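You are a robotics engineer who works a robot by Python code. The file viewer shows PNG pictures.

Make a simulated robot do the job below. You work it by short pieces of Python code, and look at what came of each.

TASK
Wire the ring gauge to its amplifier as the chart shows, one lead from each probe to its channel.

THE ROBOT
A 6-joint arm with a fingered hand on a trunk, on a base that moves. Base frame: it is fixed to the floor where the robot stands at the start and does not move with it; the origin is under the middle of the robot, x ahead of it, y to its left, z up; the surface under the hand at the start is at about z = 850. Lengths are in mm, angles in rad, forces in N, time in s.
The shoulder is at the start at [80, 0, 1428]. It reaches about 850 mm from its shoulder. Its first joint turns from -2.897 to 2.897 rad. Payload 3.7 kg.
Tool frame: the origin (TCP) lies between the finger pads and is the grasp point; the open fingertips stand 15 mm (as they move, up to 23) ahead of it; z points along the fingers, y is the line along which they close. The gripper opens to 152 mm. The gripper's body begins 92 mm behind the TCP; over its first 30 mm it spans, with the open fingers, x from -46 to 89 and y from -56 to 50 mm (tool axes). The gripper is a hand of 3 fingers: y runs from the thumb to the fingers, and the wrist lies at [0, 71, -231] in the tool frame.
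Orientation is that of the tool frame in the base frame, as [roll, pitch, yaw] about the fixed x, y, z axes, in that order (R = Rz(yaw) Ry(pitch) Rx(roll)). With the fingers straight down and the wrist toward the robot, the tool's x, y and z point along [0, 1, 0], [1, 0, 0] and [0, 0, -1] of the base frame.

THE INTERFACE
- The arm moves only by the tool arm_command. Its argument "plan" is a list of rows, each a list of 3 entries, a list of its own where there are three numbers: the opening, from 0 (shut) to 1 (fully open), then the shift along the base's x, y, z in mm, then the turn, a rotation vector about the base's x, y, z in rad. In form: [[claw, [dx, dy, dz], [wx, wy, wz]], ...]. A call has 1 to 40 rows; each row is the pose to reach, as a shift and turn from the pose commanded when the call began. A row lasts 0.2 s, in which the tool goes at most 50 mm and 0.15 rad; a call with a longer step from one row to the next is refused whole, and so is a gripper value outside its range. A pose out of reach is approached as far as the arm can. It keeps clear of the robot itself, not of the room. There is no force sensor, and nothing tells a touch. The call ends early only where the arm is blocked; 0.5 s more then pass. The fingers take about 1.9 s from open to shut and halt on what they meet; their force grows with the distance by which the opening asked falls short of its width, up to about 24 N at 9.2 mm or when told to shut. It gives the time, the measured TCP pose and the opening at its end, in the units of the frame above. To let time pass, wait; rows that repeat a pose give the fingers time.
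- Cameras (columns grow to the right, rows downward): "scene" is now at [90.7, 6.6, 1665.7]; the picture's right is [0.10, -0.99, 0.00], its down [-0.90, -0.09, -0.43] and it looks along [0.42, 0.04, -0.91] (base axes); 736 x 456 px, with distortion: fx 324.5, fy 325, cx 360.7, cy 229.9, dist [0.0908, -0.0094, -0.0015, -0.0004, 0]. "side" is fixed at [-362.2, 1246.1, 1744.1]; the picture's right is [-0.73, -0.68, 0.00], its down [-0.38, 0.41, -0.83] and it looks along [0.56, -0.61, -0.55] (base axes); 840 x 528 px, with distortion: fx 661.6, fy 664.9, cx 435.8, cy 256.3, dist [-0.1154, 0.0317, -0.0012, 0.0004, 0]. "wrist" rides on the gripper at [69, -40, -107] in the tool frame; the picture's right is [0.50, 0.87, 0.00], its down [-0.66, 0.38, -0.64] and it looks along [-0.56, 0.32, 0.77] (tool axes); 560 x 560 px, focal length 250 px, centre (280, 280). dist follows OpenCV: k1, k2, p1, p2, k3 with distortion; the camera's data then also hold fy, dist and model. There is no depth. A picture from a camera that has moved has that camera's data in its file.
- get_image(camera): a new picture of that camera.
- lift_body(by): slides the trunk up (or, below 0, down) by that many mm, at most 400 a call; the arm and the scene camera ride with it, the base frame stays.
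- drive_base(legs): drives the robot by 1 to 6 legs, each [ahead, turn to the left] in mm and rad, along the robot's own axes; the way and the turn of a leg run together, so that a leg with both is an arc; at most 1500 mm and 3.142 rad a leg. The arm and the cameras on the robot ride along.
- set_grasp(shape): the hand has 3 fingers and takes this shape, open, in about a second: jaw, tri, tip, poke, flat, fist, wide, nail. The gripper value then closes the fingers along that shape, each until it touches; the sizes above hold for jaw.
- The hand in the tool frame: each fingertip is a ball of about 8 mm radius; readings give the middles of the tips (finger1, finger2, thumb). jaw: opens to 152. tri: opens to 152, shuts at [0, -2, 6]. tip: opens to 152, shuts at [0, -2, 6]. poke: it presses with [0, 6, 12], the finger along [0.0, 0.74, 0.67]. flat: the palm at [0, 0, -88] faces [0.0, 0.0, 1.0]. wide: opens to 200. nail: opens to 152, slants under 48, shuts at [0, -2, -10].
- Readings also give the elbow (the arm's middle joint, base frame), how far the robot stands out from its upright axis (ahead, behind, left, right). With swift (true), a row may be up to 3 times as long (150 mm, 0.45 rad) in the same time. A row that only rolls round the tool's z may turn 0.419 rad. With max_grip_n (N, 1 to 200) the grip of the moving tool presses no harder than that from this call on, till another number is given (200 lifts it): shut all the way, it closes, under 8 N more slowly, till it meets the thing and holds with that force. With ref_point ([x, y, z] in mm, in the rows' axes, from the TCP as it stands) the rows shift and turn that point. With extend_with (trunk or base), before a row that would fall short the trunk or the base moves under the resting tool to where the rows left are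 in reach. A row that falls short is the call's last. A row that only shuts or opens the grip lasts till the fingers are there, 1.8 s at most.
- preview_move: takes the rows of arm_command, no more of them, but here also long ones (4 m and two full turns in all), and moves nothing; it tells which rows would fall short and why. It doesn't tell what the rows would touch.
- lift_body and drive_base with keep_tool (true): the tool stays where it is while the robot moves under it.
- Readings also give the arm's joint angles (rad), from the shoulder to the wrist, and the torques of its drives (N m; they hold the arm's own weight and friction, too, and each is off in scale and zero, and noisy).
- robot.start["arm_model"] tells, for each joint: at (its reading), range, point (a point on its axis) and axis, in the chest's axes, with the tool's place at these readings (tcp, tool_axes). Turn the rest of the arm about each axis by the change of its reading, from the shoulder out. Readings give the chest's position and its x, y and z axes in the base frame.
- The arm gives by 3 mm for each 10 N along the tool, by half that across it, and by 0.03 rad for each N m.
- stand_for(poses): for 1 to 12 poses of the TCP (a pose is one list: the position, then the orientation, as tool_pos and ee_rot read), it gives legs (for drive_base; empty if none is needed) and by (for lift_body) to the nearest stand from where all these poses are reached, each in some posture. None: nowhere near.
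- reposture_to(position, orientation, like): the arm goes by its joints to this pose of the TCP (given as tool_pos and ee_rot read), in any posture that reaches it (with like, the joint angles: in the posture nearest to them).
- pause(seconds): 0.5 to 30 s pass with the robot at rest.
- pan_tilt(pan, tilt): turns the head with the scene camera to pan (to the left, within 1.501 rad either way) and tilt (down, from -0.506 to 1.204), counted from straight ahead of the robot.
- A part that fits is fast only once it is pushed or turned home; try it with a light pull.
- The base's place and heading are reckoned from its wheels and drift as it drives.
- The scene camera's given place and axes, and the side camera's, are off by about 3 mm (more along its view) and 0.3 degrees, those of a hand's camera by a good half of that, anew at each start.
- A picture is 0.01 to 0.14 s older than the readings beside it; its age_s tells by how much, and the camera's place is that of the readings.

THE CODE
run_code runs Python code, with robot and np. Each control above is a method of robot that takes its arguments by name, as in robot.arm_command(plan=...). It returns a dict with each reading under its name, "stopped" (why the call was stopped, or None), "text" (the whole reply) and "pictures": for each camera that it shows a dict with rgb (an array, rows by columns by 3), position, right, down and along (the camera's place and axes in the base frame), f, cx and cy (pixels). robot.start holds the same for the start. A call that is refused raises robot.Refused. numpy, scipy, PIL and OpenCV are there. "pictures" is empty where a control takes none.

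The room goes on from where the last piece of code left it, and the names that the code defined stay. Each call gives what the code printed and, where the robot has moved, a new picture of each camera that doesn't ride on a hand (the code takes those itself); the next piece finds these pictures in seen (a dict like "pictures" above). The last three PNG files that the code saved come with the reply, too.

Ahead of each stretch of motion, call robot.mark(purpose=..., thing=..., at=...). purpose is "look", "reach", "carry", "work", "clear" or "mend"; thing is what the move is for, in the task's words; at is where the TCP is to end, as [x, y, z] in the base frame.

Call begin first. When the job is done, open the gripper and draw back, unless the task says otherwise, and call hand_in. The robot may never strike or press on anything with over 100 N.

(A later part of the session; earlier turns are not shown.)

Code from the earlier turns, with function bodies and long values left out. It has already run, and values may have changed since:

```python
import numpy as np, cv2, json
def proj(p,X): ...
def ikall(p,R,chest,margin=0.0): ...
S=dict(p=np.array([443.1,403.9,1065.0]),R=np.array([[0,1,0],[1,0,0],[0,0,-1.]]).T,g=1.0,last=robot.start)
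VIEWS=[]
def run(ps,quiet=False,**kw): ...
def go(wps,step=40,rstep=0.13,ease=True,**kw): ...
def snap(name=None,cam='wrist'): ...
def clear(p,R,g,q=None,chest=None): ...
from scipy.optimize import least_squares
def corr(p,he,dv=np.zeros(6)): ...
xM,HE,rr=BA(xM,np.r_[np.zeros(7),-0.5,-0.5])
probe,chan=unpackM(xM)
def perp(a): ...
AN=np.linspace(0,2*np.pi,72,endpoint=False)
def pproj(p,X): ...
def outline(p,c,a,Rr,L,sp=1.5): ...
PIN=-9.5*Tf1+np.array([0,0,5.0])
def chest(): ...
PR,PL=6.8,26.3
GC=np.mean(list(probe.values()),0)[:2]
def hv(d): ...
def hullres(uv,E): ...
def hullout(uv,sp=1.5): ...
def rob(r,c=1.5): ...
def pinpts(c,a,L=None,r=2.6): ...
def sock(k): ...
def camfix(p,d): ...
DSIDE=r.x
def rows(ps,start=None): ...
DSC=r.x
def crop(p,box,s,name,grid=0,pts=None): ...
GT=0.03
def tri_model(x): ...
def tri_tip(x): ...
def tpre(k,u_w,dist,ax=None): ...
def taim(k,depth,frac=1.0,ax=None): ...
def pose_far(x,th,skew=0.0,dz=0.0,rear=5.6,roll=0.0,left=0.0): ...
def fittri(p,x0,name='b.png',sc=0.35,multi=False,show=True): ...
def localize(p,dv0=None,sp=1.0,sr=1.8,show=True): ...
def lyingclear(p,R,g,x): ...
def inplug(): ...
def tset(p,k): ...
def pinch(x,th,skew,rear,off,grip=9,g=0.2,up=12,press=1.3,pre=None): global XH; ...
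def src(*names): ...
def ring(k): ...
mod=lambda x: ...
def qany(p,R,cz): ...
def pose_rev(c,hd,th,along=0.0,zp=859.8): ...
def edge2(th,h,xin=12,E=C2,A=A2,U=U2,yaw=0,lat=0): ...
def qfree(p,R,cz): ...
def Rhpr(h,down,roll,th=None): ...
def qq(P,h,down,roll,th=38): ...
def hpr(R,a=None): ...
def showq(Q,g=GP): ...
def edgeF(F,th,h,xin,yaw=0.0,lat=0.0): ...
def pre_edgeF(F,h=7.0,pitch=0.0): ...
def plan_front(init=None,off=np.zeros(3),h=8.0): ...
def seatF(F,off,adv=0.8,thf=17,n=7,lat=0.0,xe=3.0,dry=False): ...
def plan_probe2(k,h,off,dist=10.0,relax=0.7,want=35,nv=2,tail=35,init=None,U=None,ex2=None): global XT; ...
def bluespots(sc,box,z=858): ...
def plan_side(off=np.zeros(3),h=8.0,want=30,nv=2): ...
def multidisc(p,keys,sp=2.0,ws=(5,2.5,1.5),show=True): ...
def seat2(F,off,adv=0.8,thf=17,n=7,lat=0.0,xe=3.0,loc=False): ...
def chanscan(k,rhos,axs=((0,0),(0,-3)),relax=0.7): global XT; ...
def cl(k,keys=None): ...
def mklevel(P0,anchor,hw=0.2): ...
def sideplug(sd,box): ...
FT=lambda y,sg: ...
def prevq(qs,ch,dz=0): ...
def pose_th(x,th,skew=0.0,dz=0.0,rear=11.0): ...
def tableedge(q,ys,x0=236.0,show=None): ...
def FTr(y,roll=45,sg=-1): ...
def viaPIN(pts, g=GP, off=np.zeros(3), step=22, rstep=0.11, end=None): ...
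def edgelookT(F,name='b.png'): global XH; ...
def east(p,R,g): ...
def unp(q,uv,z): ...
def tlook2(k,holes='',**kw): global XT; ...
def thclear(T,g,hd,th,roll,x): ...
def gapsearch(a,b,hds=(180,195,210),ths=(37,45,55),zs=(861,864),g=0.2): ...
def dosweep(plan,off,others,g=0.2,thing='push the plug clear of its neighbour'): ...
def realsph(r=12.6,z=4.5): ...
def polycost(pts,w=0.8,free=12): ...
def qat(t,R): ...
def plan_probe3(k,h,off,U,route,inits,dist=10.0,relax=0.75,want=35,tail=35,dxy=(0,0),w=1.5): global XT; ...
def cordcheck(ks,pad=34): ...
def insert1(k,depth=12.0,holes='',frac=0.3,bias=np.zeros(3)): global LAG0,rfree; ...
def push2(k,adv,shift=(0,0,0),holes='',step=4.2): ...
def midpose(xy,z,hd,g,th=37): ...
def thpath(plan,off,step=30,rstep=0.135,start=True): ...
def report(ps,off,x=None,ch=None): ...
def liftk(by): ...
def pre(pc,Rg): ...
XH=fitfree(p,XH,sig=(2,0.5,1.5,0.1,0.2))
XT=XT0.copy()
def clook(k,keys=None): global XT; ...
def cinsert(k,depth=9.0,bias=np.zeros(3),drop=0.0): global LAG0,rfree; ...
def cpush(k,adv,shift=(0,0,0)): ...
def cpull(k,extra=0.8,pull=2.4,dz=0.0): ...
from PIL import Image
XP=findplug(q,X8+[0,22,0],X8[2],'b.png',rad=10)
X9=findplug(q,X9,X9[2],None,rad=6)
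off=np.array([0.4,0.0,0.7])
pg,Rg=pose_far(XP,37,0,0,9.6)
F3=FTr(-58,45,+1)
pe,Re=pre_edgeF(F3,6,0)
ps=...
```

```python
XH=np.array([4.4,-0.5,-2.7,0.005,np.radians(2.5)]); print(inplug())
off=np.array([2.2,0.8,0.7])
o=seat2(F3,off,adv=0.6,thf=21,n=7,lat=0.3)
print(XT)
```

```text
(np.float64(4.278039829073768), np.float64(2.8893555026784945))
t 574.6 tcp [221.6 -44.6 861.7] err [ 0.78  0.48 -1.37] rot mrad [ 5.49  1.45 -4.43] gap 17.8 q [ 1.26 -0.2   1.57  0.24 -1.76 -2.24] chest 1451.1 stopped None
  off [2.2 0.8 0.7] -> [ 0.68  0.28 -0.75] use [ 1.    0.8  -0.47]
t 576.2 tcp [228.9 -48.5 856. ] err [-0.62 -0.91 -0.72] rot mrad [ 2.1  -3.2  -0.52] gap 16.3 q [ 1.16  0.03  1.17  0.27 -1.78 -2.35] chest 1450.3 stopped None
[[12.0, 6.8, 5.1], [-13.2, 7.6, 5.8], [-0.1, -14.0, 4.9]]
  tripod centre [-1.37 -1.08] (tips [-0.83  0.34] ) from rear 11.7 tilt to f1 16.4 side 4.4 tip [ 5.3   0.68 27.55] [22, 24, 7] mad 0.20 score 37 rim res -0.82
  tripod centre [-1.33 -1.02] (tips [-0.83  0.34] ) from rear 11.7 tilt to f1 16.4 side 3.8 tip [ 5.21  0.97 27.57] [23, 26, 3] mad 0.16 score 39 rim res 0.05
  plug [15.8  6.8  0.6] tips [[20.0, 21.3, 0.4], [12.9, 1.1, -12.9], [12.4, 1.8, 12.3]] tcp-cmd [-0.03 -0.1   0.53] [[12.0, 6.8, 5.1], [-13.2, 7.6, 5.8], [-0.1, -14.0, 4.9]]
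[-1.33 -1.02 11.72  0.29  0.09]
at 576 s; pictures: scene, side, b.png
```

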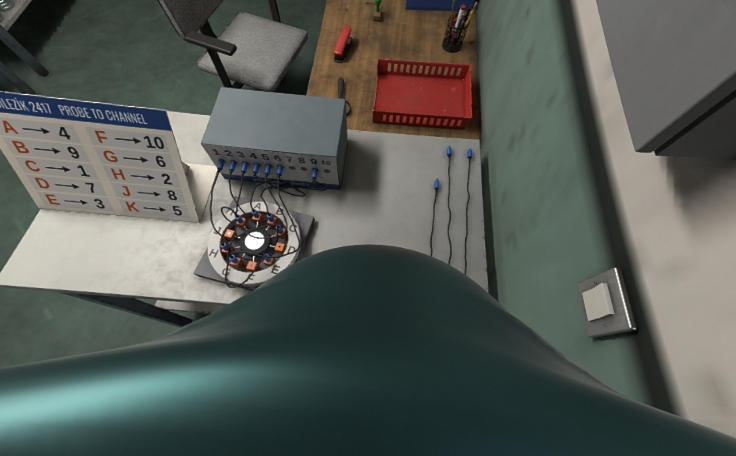

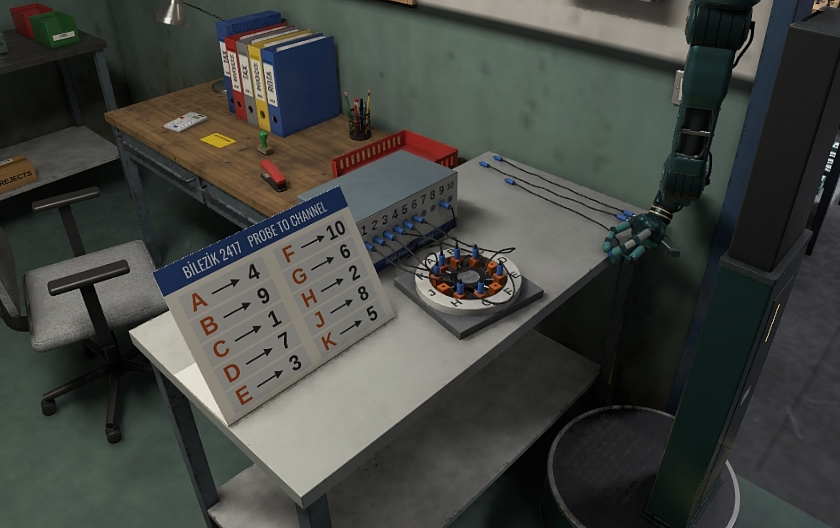

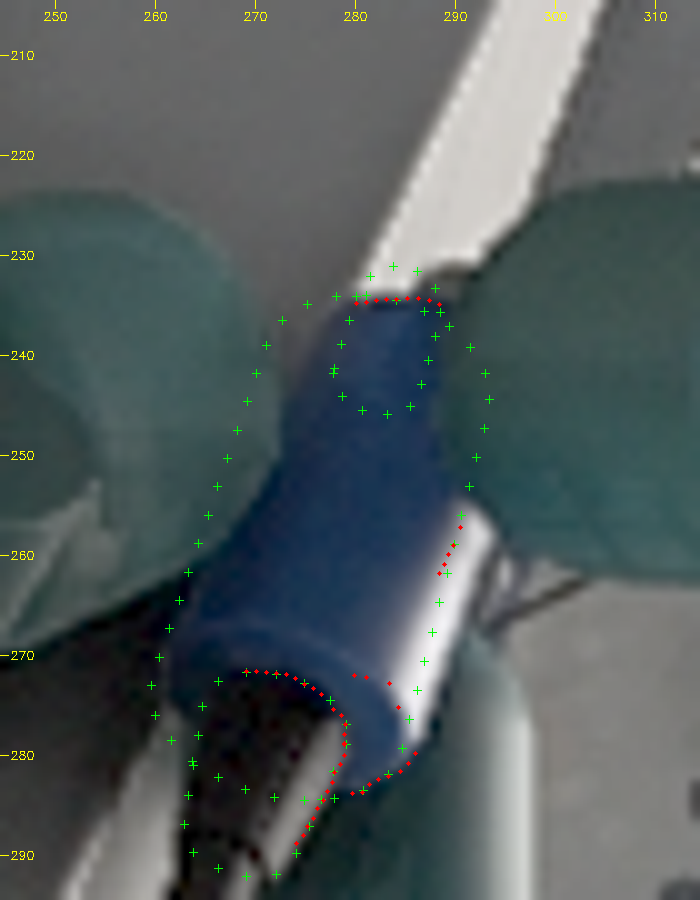

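```python
cordcheck('DF')
p=snap(); crop(p,(240,205,320,300),10,'c.png',10)
```

```text
at 576 s; pictures: a.png, b.png, c.png
```

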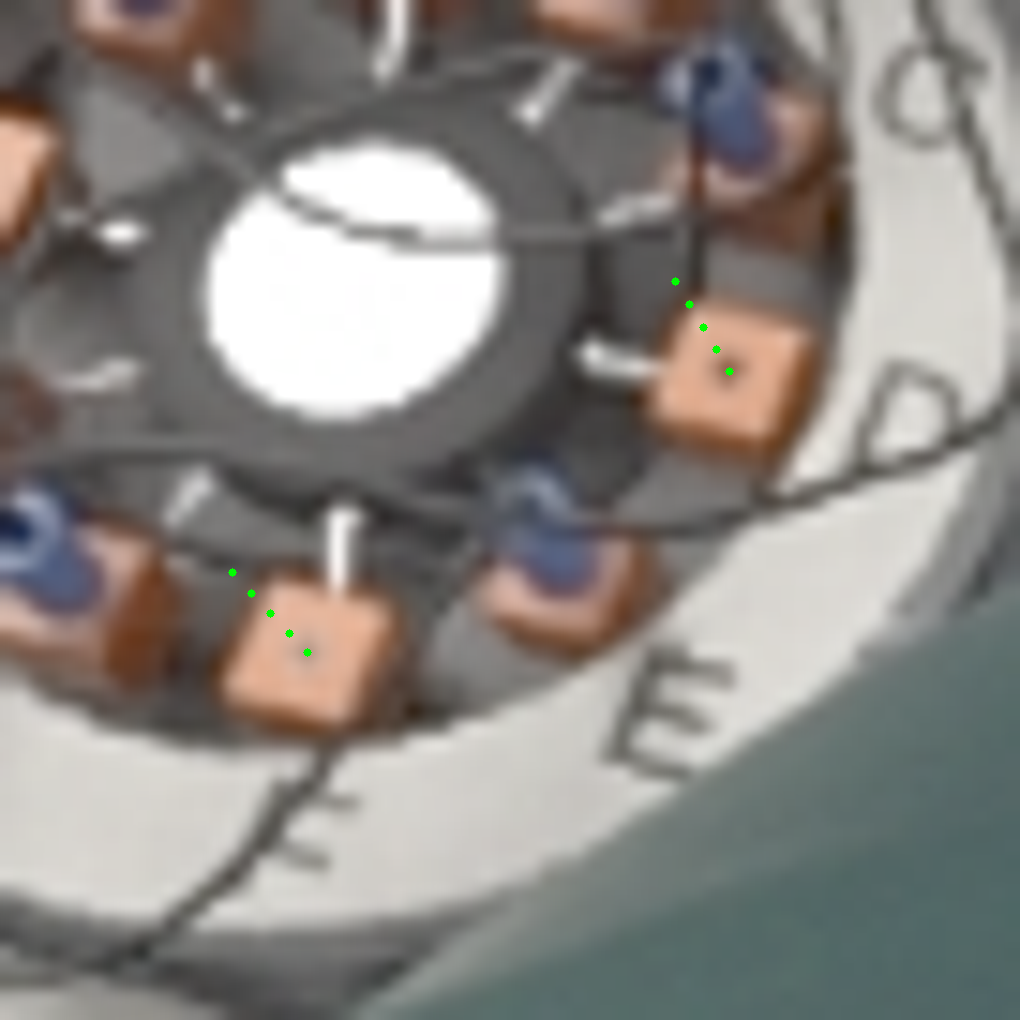

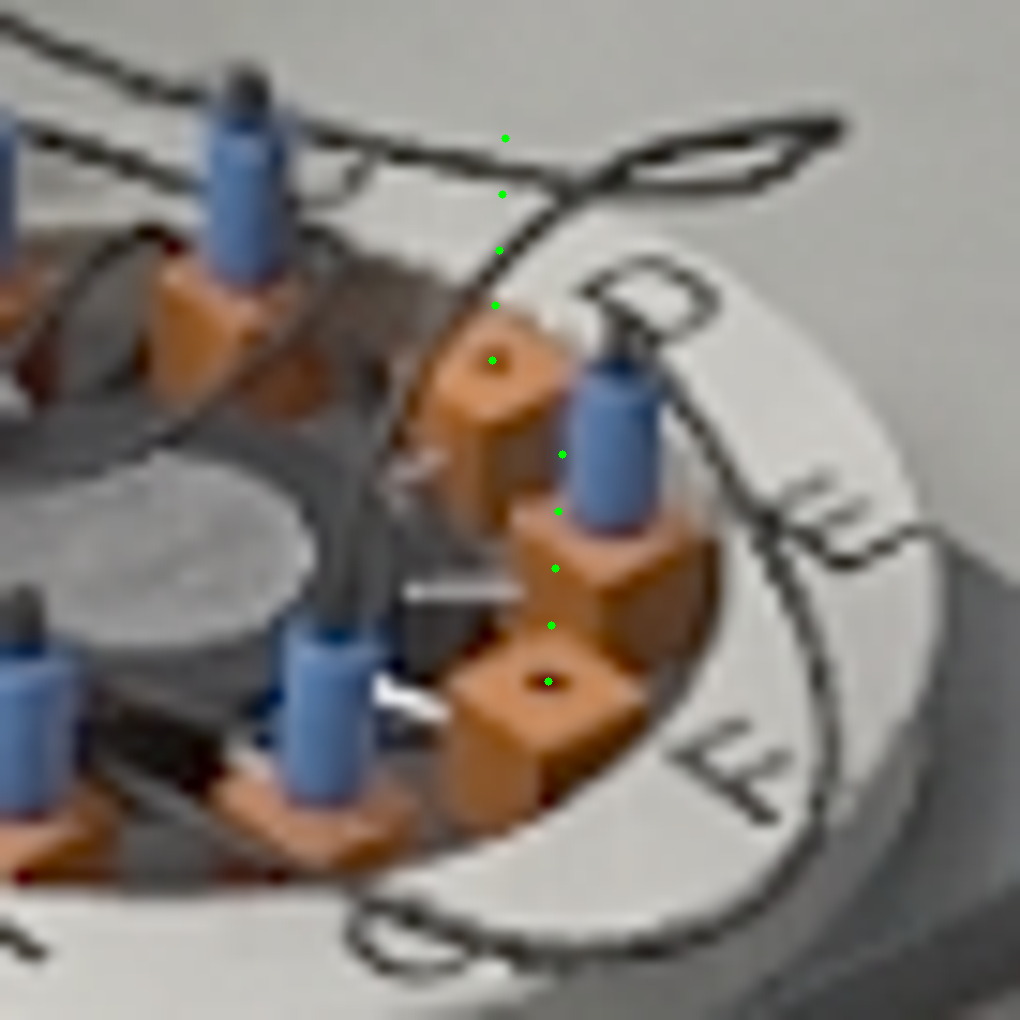

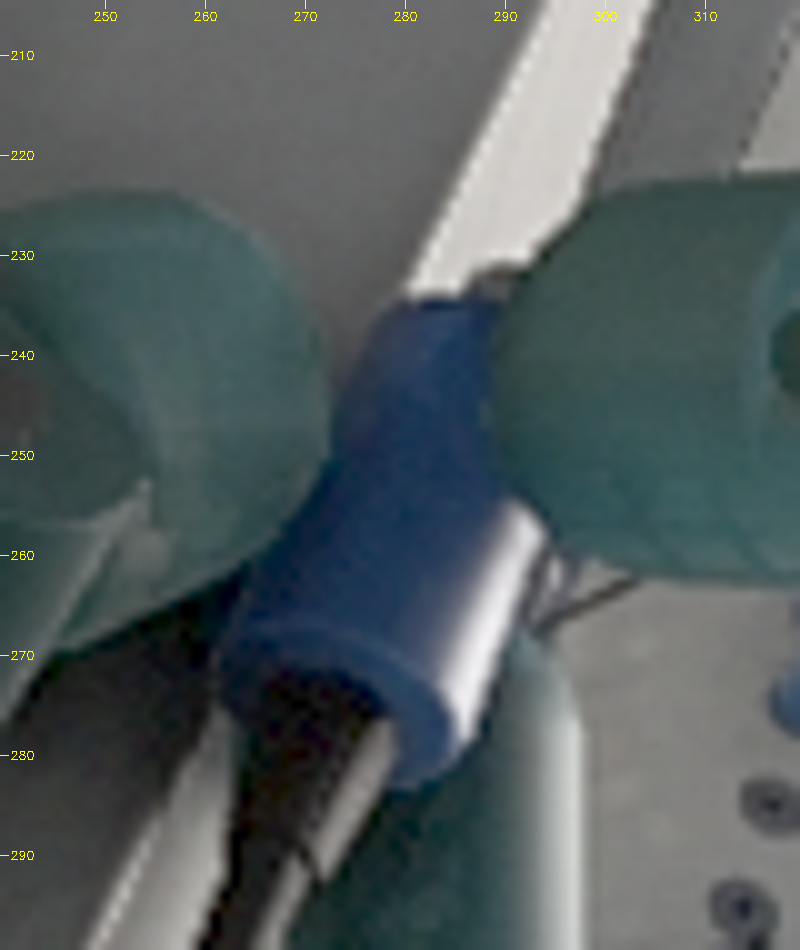

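```python
vs=camfix(snap(cam='scene'),DSC); vd=camfix(snap(cam='side'),DSIDE)
def croptopx(v,ks,pts,pad=34,s=15):
    c=proj(v,np.array([probe[k] for k in ks])).mean(0).round().astype(int); return np.array(pts,float)/s-0.5+c-pad
def tri_poly(ks,A,B,zs=np.arange(865,1010,1.0)):
    a=croptopx(vs,ks,A); b=croptopx(vd,ks,B); bb=np.vstack([np.linspace(u,w,20) for u,w in zip(b,b[1:])]); out=[]
    for u in a:
        Ps=np.array([least_squares(lambda x:proj(vs,np.array([[x[0],x[1],z]]))[0]-u,[380,280]).x.tolist()+[z] for z in zs[[0,-1]]]); L=np.linspace(Ps[0],Ps[1],len(zs))
        d=np.linalg.norm(proj(vd,L)[:,None]-bb[None],axis=2).min(1); idx=[i for i in range(1,len(d)-1) if d[i]<=d[i-1] and d[i]<=d[i+1] and d[i]<0.6]
        print(u.round(1),[L[i].round().tolist() for i in idx]); out.append([L[i] for i in idx])
    return out
o_=tri_poly('DF',[(100,462),(200,455),(300,470),(400,505),(500,525),(600,530),(700,525),(800,495),(900,465),(1000,415)],[(330,620),(345,520),(385,440),(430,370),(480,290),(530,230),(600,175),(680,140),(760,125),(830,125),(790,170),(740,185)])
print(probe['D'],probe['E'],probe['F'],probe['C'])
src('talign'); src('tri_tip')
```

```text
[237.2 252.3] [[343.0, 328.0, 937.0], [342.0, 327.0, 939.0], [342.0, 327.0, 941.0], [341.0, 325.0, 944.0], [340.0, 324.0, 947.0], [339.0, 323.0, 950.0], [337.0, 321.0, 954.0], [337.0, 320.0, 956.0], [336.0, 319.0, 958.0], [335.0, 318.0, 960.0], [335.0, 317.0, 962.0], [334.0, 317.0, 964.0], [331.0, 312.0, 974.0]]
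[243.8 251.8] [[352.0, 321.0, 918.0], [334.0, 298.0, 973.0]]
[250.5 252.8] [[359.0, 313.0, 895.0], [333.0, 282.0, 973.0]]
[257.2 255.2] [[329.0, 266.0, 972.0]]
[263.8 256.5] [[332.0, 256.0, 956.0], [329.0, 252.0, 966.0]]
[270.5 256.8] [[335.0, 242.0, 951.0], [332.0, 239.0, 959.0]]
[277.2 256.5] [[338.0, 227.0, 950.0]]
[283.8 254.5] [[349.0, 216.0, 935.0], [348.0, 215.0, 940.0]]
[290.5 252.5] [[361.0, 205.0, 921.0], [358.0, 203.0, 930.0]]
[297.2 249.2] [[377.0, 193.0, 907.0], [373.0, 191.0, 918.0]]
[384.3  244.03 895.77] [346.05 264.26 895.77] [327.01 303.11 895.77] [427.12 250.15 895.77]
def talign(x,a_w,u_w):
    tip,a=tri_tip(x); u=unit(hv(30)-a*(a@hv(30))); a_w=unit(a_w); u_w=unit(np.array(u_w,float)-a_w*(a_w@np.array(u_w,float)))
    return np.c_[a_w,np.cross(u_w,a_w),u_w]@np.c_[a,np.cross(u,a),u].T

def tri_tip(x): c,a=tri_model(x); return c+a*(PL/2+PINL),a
at 576 s; pictures: none, as the robot has not moved
```

```python
t=np.tan(np.radians(20.5)); XT0=np.array([-1.0,-0.6,11.8,t*np.cos(np.radians(30)),t*0.5]); XT=XT0*[0.4,0.4,1,0.75,0.75]
for h in range(90,331,15):
    pk,Rk=tpre('D',hv(h),-9.8); s=[q for q in ikall(pk,Rk,chest()) if q[4]<0]
    print(h,np.round(s[0],2) if s else None,{a:round(b) for a,b in clear(pk,Rk,0.07).items() if b<40},round(clear(pk,Rk,0.16)['plugs']))
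XT=XT0.copy()
```

```text
90 None {'gauge': -1, 'plugs': 7} 6
105 None {'gauge': -1, 'plugs': 3} 0
120 None {'gauge': -1, 'plugs': 2} -4
135 None {'gauge': -1, 'plugs': -2} -5
150 None {'gauge': -1, 'plugs': -12} -13
165 [-0.97  0.3   1.37 -0.83 -2.   -1.01] {'gauge': -1, 'plugs': -5} -8
180 [-0.98  0.21  1.51 -0.87 -1.84 -1.22] {'gauge': -1, 'plugs': 3} 2
195 [-0.96  0.12  1.63 -0.86 -1.65 -1.42] {'gauge': -1, 'plugs': 12} 12
210 [-0.92  0.04  1.73 -0.8  -1.44 -1.64] {'gauge': -1, 'plugs': 16} 13
225 [-0.85 -0.02  1.8  -0.68 -1.23 -1.89] {'gauge': -1, 'plugs': 9} 7
240 [-0.75 -0.06  1.84 -0.46 -1.04 -2.22] {'gauge': -1, 'plugs': 4} 0
255 [-0.64 -0.07  1.84 -0.15 -0.93 -2.63] {'gauge': -1, 'plugs': 2} -4
270 None {'gauge': -1, 'plugs': 2} -4
285 [-0.46  0.01  1.76  0.48 -1.04  2.82] {'gauge': -1, 'plugs': 6} 2
300 [-0.4   0.08  1.67  0.67 -1.2   2.52] {'gauge': -1, 'plugs': 11} 9
315 [-0.38  0.17  1.56  0.79 -1.37  2.28] {'gauge': -1, 'plugs': 17} 14
330 [-0.38  0.26  1.43  0.85 -1.53  2.08] {'gauge': -1, 'plugs': 9} 9
at 576 s; pictures: none, as the robot has not moved
```

```python
ch=chest(); offD=np.array([1.5,0.5,0.5])
ps=plan_probe3('D',205,offD,F3['U'],[(237,-40),(300,90),(384,244)],[((275,50,925),0.4),((345,175,965),0.8)])
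print(len(ps))
```

```text
[227 -14 877] down 13 {'table': 7, 'route': 16} [ 0.27 -1.89 -2.34]
   [232 -18 890] down 18 {'table': 14, 'route': 26} [ 0.27 -1.93 -2.31]
   [239 -20 903] down 24 {'table': 25} [ 0.26 -1.94 -2.29]
   [246 -17 917] down 29 {} [ 0.26 -1.94 -2.27]
   [254 -10 932] down 34 {} [ 0.25 -1.95 -2.26]
   [261   2 948] down 38 {} [ 0.24 -1.95 -2.24]
   [270  20 956] down 41 {} [ 0.2  -1.94 -2.19]
   [280  39 959] down 46 {} [ 0.14 -1.92 -2.14]
   [290  58 959] down 51 {} [ 0.06 -1.89 -2.09]
   [301  78 960] down 56 {} [-0.04 -1.86 -2.03]
   [311 100 963] down 60 {} [-0.15 -1.82 -1.97]
   [322 124 967] down 64 {} [-0.26 -1.78 -1.91]
   [331 150 975] down 66 {} [-0.38 -1.75 -1.86]
   [344 178 979] down 68 {} [-0.52 -1.72 -1.81]
   [366 209 973] down 71 {'cab': 21} [-0.67 -1.7  -1.78]
   [381 238 959] down 72 {'cab': 7} [-0.8  -1.68 -1.75]
   [383 243 923] down 74 {'plugs': 23, 'cab': -27} [-0.83 -1.61 -1.67]
   [383 244 905] down 74 {'gauge': 18, 'plugs': 18, 'cab': -39, 'tip': 17} [-0.83 -1.56 -1.61]
   every row is in reach
22
at 576 s; pictures: scene, side
```

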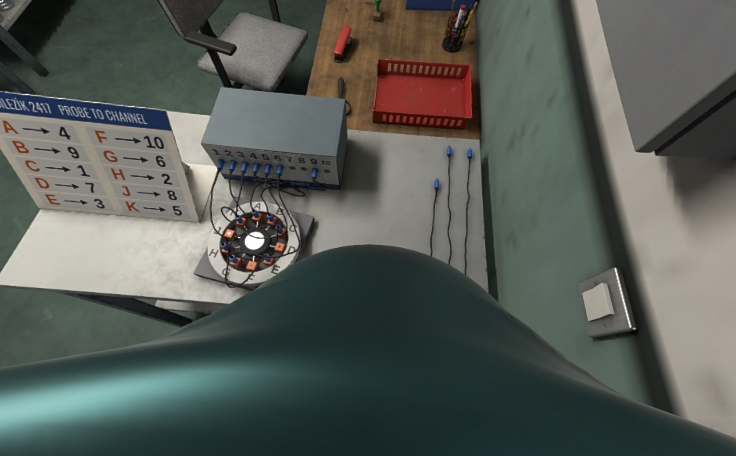

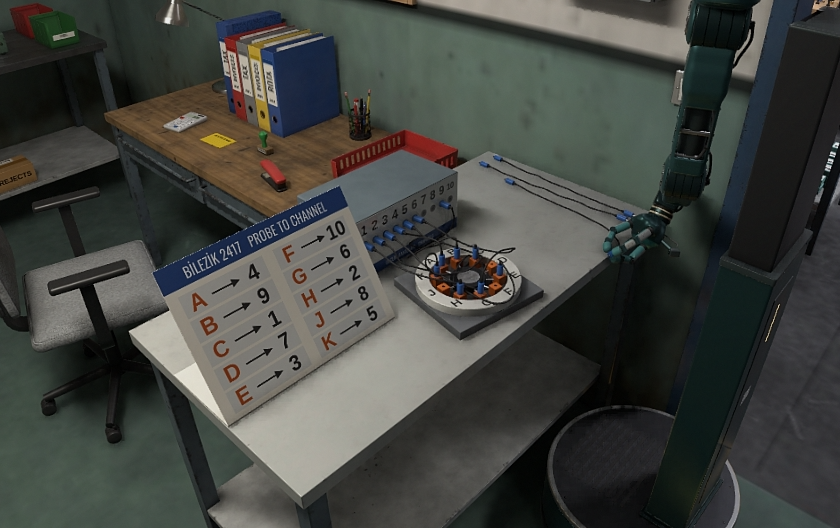

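```python
robot.mark(purpose='carry',thing='plug to probe D',at=ps[-1][0].tolist())
r=run(ps,max_grip_n=18); print(r['fingertips'])
d,aw=tlook2('D','DF')
p=VIEWS[-1]; Image.fromarray(p['rgb']).resize((1120,1120),Image.LANCZOS).save('c.png')
```

```text
t 581.3 tcp [380.1 241.3 931.4] err [-1.06 -1.48 -2.06] rot mrad [ 0.66 -0.79 -0.95] gap 16.0 q [-0.94  0.06  1.77 -0.83 -1.56 -1.61] chest 1450.5 stopped None
[[10.4, 6.0, 3.7], [-11.2, 6.9, 5.3], [-0.4, -12.1, 5.6]]
  loc: none
    D [288.7 228.5] [1.78 5.29]
    F [368.  296.5] [-1.84 -0.28]
  reloc [-1.15 -0.06  0.12  0.04  0.5   0.58] 0.033360081528371666
  tripod centre [-1.37 -0.43] (tips [-0.66  0.32] ) from rear 11.5 tilt to f1 17.0 side 0.5 tip [ 4.77  2.87 27.71] [40, 25, 18] mad 0.15 score 66 rim res -0.05
  tip-hole lateral [-2.69 -2.52  0.  ] depth -9.76 tilt 1.5 deg [-0.02 -0.02 -1.  ] | tcp-cmd [-1.42 -2.27  0.25]
at 582 s; pictures: scene, side, b.png, c.png
```

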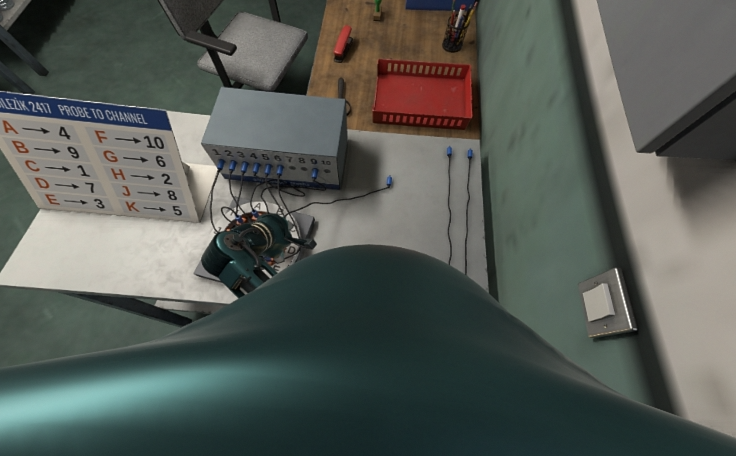

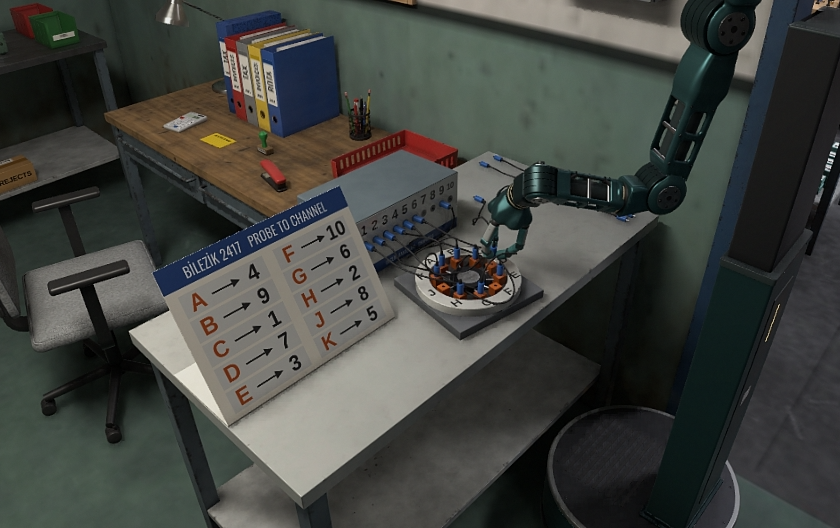

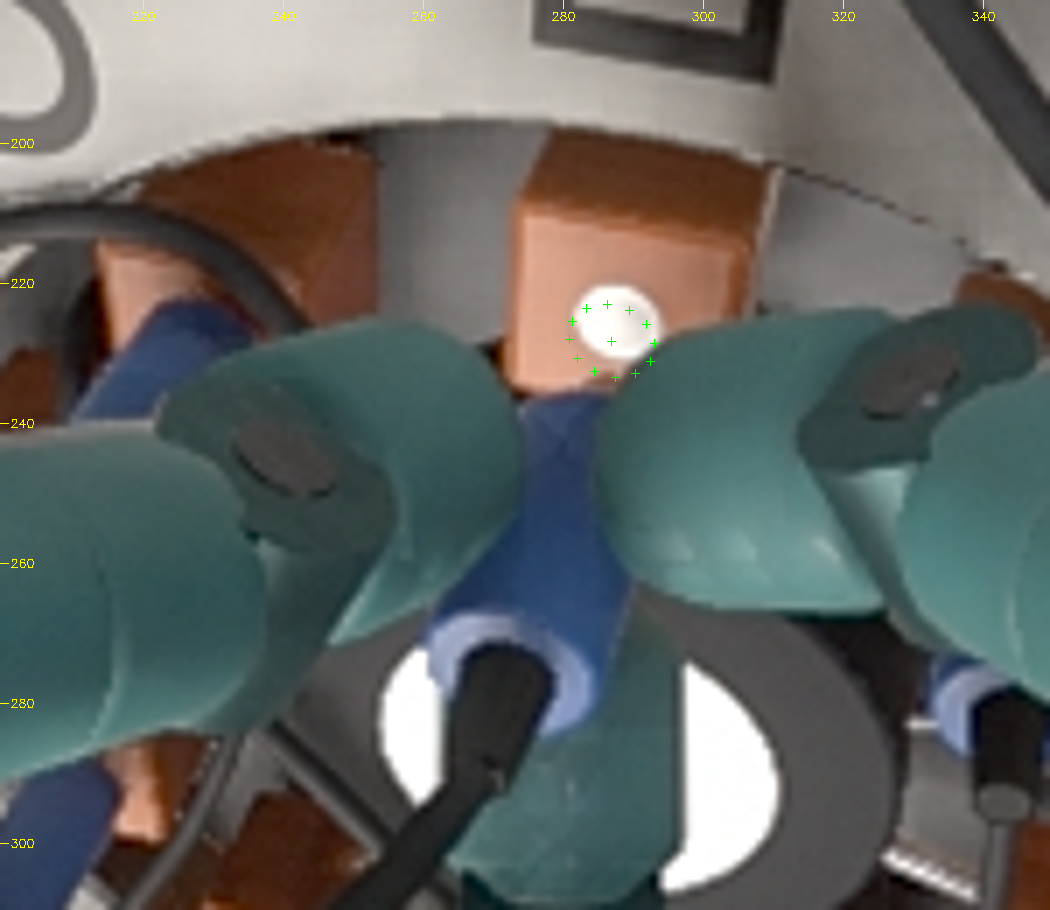

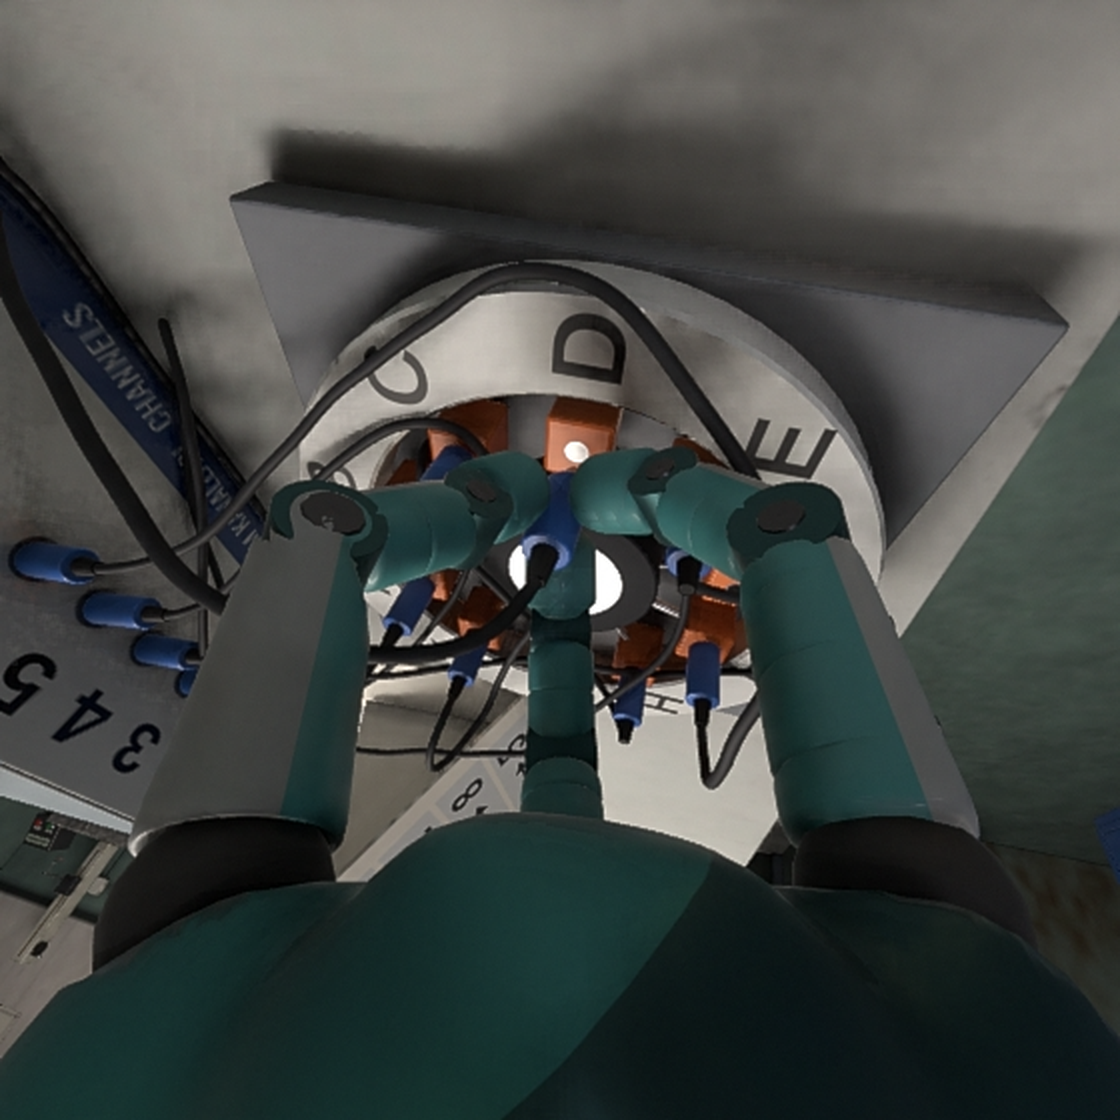

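```python
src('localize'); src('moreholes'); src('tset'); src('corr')
crop(p,(270,205,310,245),20,'b.png',10); crop(p,(335,270,385,345),12,'a.png',10,pproj(corr(p,HE,p['dv']),[probe['F']]))
```

```text
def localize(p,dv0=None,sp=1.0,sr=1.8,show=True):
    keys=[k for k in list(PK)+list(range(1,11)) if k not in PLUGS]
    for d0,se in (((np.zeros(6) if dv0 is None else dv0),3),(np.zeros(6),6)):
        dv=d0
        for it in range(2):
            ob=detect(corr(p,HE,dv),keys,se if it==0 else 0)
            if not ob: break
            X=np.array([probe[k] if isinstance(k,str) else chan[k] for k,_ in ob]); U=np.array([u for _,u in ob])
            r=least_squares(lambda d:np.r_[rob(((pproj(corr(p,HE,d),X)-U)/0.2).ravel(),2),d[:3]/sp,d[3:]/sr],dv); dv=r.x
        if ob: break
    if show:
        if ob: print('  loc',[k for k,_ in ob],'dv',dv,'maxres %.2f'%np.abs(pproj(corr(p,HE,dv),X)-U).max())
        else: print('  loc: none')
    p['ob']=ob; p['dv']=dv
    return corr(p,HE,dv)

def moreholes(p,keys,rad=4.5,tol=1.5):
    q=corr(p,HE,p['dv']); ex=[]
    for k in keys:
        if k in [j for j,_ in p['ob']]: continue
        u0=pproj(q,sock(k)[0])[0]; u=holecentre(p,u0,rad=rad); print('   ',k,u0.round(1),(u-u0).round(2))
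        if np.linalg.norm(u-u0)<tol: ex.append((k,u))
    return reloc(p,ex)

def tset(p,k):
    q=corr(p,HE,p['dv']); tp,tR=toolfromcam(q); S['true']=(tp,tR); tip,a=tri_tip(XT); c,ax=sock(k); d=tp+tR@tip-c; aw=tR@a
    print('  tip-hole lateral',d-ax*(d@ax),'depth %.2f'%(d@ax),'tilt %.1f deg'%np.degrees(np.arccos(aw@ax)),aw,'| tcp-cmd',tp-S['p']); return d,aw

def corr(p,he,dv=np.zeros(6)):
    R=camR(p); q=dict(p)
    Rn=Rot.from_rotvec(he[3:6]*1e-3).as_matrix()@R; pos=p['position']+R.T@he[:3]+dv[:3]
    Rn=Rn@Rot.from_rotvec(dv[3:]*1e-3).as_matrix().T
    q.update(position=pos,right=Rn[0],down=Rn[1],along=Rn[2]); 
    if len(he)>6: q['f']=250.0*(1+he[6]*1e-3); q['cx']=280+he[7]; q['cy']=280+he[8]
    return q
at 582 s; pictures: b.png, a.png
```

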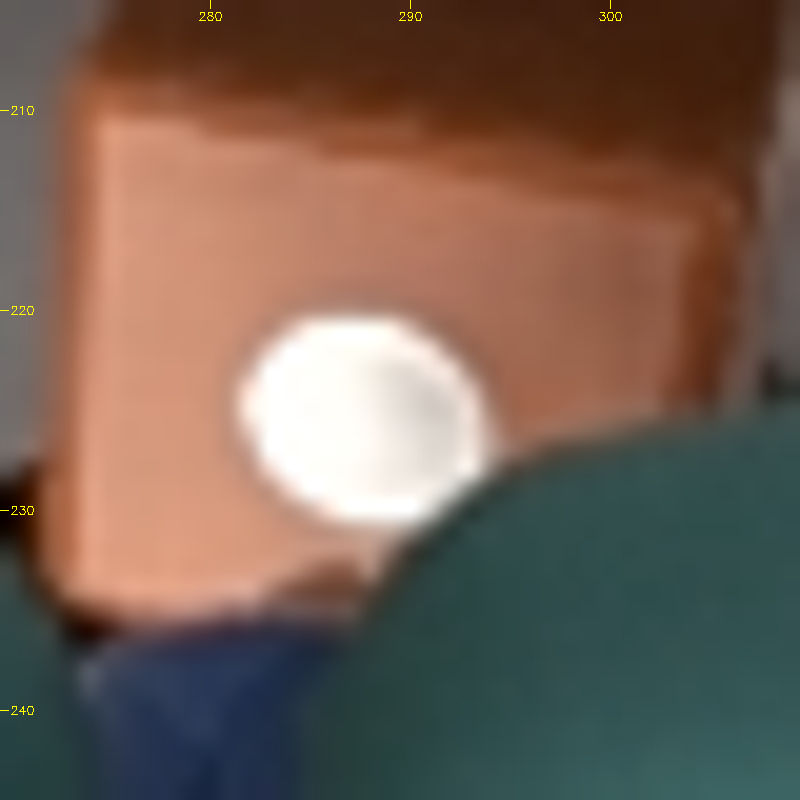

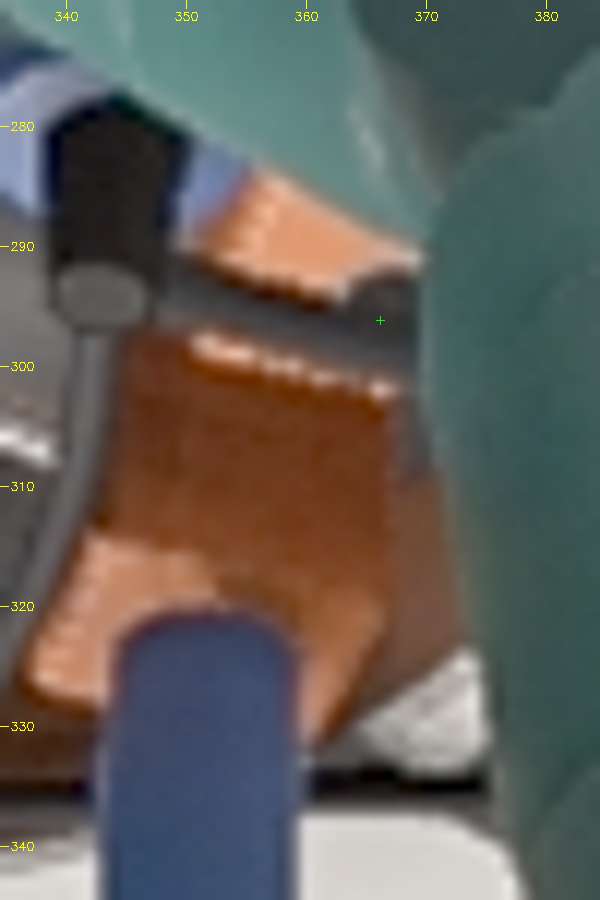

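```python
from scipy.ndimage import map_coordinates
def glint(p,k,dv0=None,w=4.0,sp=1.2):
    im=p['rgb'].astype(float); c,ax=sock(k); e1,e2=perp(ax); ring=c+4.05*(np.cos(AN)[:,None]*e1+np.sin(AN)[:,None]*e2); dv=np.zeros(6) if dv0 is None else dv0.copy()
    for w_ in (w,2.0,1.3):
        P,N=hullout(pproj(corr(p,HE,dv),ring),0.8); E=[]
        for u,n in zip(P,N):
            s=np.arange(-w_-1.2,w_+1.21,0.2); U=u+s[:,None]*n; C=np.stack([map_coordinates(im[:,:,i],[U[:,1],U[:,0]],order=1) for i in range(3)],1)
            g=-np.gradient(C[:,2]); i=6+np.argmax(g[6:-6]); ci,co=C[i-6],C[i+6]
            if ci[2]>150 and ci[2]>0.8*ci[0] and co[0]>1.25*co[2] and ci[2]-co[2]>50:
                m=0.5*(ci[2]+co[2]); j=np.arange(i-6,i+7); E.append(u+n*np.interp(-m,np.maximum.accumulate(-C[j,2]),s[j]))
        E=np.array(E)
        if len(E)<6: print('  no glint'); return None
        dv=least_squares(lambda d:np.r_[rob(hullres(pproj(corr(p,HE,d),ring),E)/0.5,1.2),d[:3]/sp,d[3:]/1.8],dv).x
    res=hullres(pproj(corr(p,HE,dv),ring),E); print('  glint',len(E),'res mean %.2f sd %.2f'%(res.mean(),res.std()),'dv',dv); p['dv']=dv; return E
E_=glint(p,'D'); d,aw=tset(p,'D')
q=corr(p,HE,p['dv']); c,ax=sock('D'); e1,e2=perp(ax); tp,tR=S['true']; tip,a=tri_tip(XT); cc,a=tri_model(XT)
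crop(q,(260,205,310,290),11,'b.png',10,np.vstack([pproj(q,[c+4.05*(np.cos(t)*e1+np.sin(t)*e2) for t in AN[::4]]),hullout(pproj(q,pinpts(tp+tR@cc,tR@a)),1.5)[0],outline(q,tp+tR@cc,tR@a,PR,PL,2)[0]]))
```

```text
glint 39 res mean -0.05 sd 0.09 dv [-0.68  1.2   1.12  0.63  0.09  0.24]
  tip-hole lateral [-2.14 -1.2   0.  ] depth -10.83 tilt 1.4 deg [-0.02 -0.02 -1.  ] | tcp-cmd [-0.88 -0.97  1.32]
at 582 s; pictures: b.png
```

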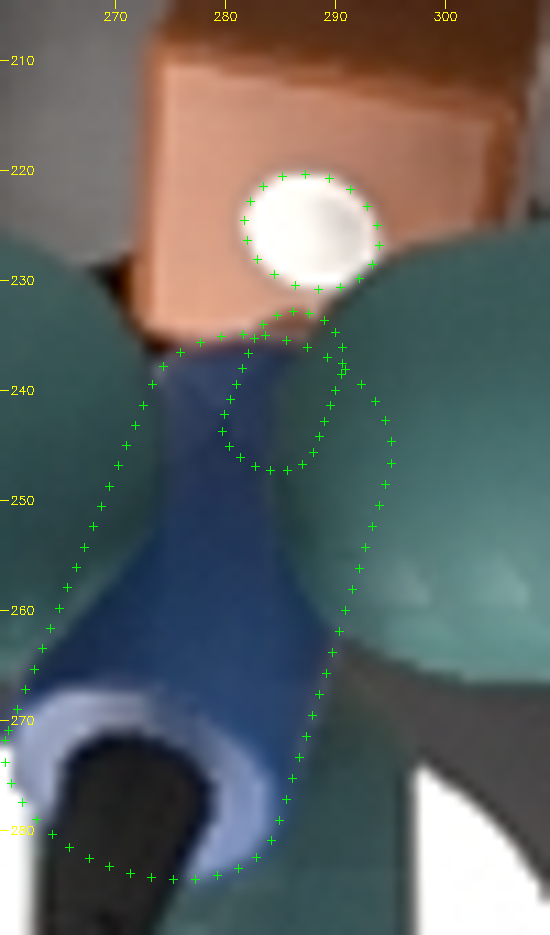

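```python
def tlookg(k):
    global XT
    p=snap(); localize(p,show=False); dv0=VIEWS[-2].get('dv') if len(VIEWS)>1 else None
    if k not in [j for j,_ in p['ob']]:
        if glint(p,k,dv0) is None and not p['ob'] and dv0 is not None: p['dv']=dv0.copy()
    else: print('  loc',[j for j,_ in p['ob']],p['dv'])
    XT=fittri(p,XT,name=None,multi=True); d,aw=tset(p,k)
    q=corr(p,HE,p['dv']); c,ax=sock(k); e1,e2=perp(ax); q2=dict(q); q2['rgb']=np.clip((p['rgb'].astype(float)/255)**0.7*255,0,255).astype(np.uint8)
    crop(q2,(220,190,340,305),8,'b.png',20,pproj(q,[c+4.05*(np.cos(t)*e1+np.sin(t)*e2) for t in AN[::6]]+[c])); return d,aw
DVD=p['dv'].copy(); VIEWS.append(p)
pa,Ra=taim('D',-3.2,0.6)
robot.mark(purpose='carry',thing='plug to probe D',at=pa.tolist())
r=go([(pa,Ra,GT)],step=5,ease=False); d,aw=tlookg('D')
```

```text
t 582.6 tcp [384.7 242.  926. ] err [ 1.71 -1.69  0.2 ] rot mrad [-0.77  1.91 -2.42] gap 15.5 q [-0.93  0.06  1.74 -0.83 -1.53 -1.58] chest 1450.4 stopped None
  no glint
  tripod centre [-1.31 -0.44] (tips [-0.66 -0.41] ) from rear 11.6 tilt to f1 16.8 side 0.2 tip [ 4.67  2.89 27.65] [42, 25, 19] mad 0.15 score 71 rim res -0.06
  tip-hole lateral [0.91 0.94 0.  ] depth -3.39 tilt 0.6 deg [-0.01 -0.   -1.  ] | tcp-cmd [ 0.15 -0.12  1.44]
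at 583 s; pictures: scene, side, b.png
```

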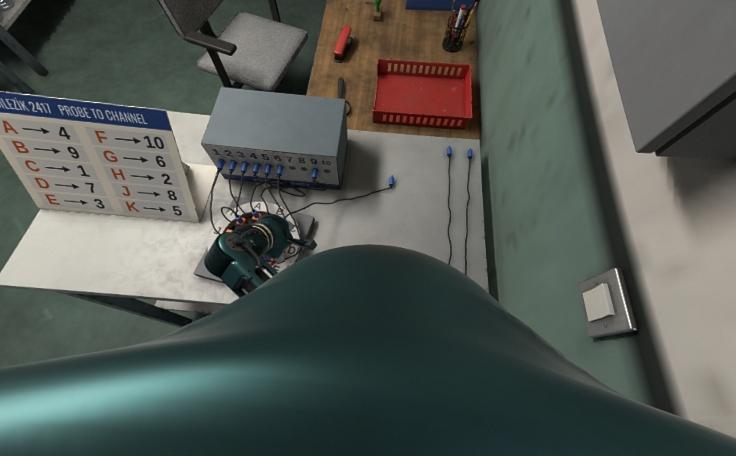

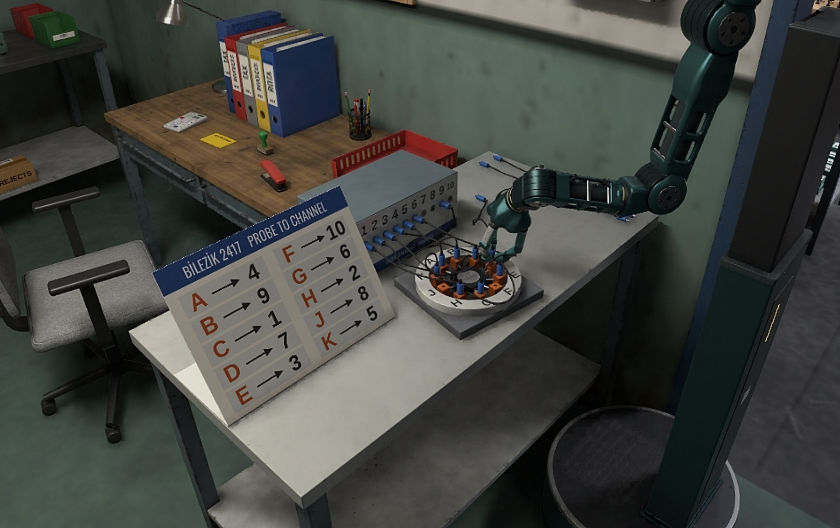

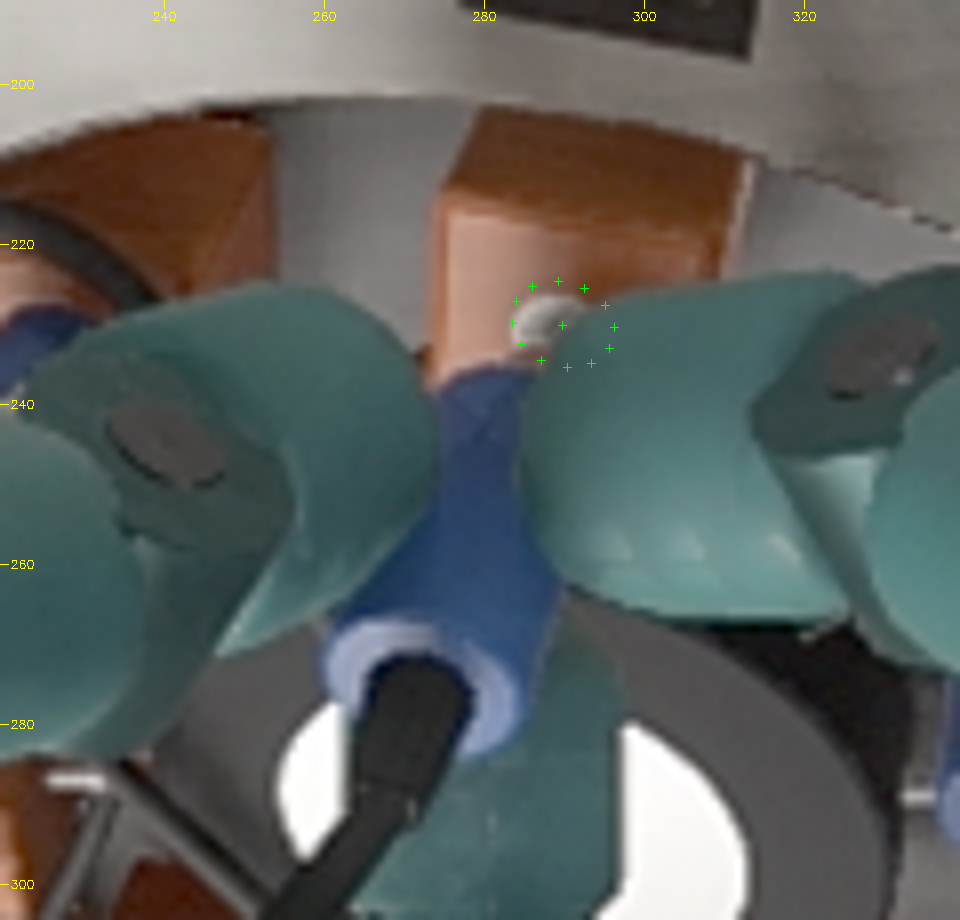

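```python
from scipy.ndimage import gaussian_filter
def ringpts(k,span=50):
    a0=np.arctan2(*(probe[k][:2]-GC[:2])[::-1]); A,Rr=np.meshgrid(a0+np.radians(np.arange(-span,span,0.3)),np.arange(87.5,115.5,0.5))
    return np.c_[GC[0]+Rr.ravel()*np.cos(A.ravel()),GC[1]+Rr.ravel()*np.sin(A.ravel()),np.full(A.size,895.5)]
def ringreg(p1,p2,k,dv0=None,sp=1.5):
    X=ringpts(k); u1=pproj(corr(p1,HE,p1['dv']),X); dv=p1['dv'].copy() if dv0 is None else dv0.copy()
    def prep(p,s):
        im=p['rgb'].astype(float); bad=((im[:,:,1]>1.2*im[:,:,0]+3)|(im[:,:,2]>1.4*im[:,:,0]+3)); g=np.log(im.mean(2)+8)
        return gaussian_filter(g,s)-gaussian_filter(g,s*4),gaussian_filter(bad.astype(float),4)>0.03
    smp=lambda I,u:map_coordinates(I.astype(float),[u[:,1],u[:,0]],order=1,mode='nearest')
    for s in (2.0,1.0):
        I1,B1=prep(p1,s); I2,B2=prep(p2,s); u2=pproj(corr(p2,HE,dv),X)
        m=(u1.min(1)>5)&(u1.max(1)<554)&(u2.min(1)>5)&(u2.max(1)<554)&(smp(B1,u1)<0.1)&(smp(B2,u2)<0.1); v1=smp(I1,u1[m])
        r=least_squares(lambda d:np.r_[rob((smp(I2,pproj(corr(p2,HE,d),X[m]))-v1)/0.03,1.0)*0.15,(d[:3]-p1['dv'][:3])/sp,(d[3:]-p1['dv'][3:])/1.8],dv,diff_step=None,x_scale=1.0); dv=r.x
    print('  ringreg',m.sum(),'dv',dv,'mad %.3f'%np.median(np.abs(smp(I2,pproj(corr(p2,HE,dv),X[m]))-v1))); p2['dv']=dv; return dv
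PREF=p; p2=VIEWS[-1]; print(p2 is p)
ringreg(PREF,p2,'D'); d,aw=tset(p2,'D')
q=corr(p2,HE,p2['dv']); tp,tR=S['true']; cc,a=tri_model(XT)
q['rgb']=np.clip((p2['rgb'].astype(float)/255)**0.7*255,0,255).astype(np.uint8)
crop(q,(265,205,315,255),18,'b.png',10,np.vstack([pproj(q,[c+4.05*(np.cos(t)*e1+np.sin(t)*e2) for t in AN[::4]]),hullout(pproj(q,pinpts(tp+tR@cc,tR@a)),1.5)[0]]))
```

```text
False
  ringreg 15897 dv [-0.46  0.69  0.4   0.63  1.51 -0.53] mad 0.027
  tip-hole lateral [1.04 0.4  0.  ] depth -2.62 tilt 0.7 deg [-0.01 -0.   -1.  ] | tcp-cmd [ 0.32 -0.66  0.67]
at 583 s; pictures: b.png
```

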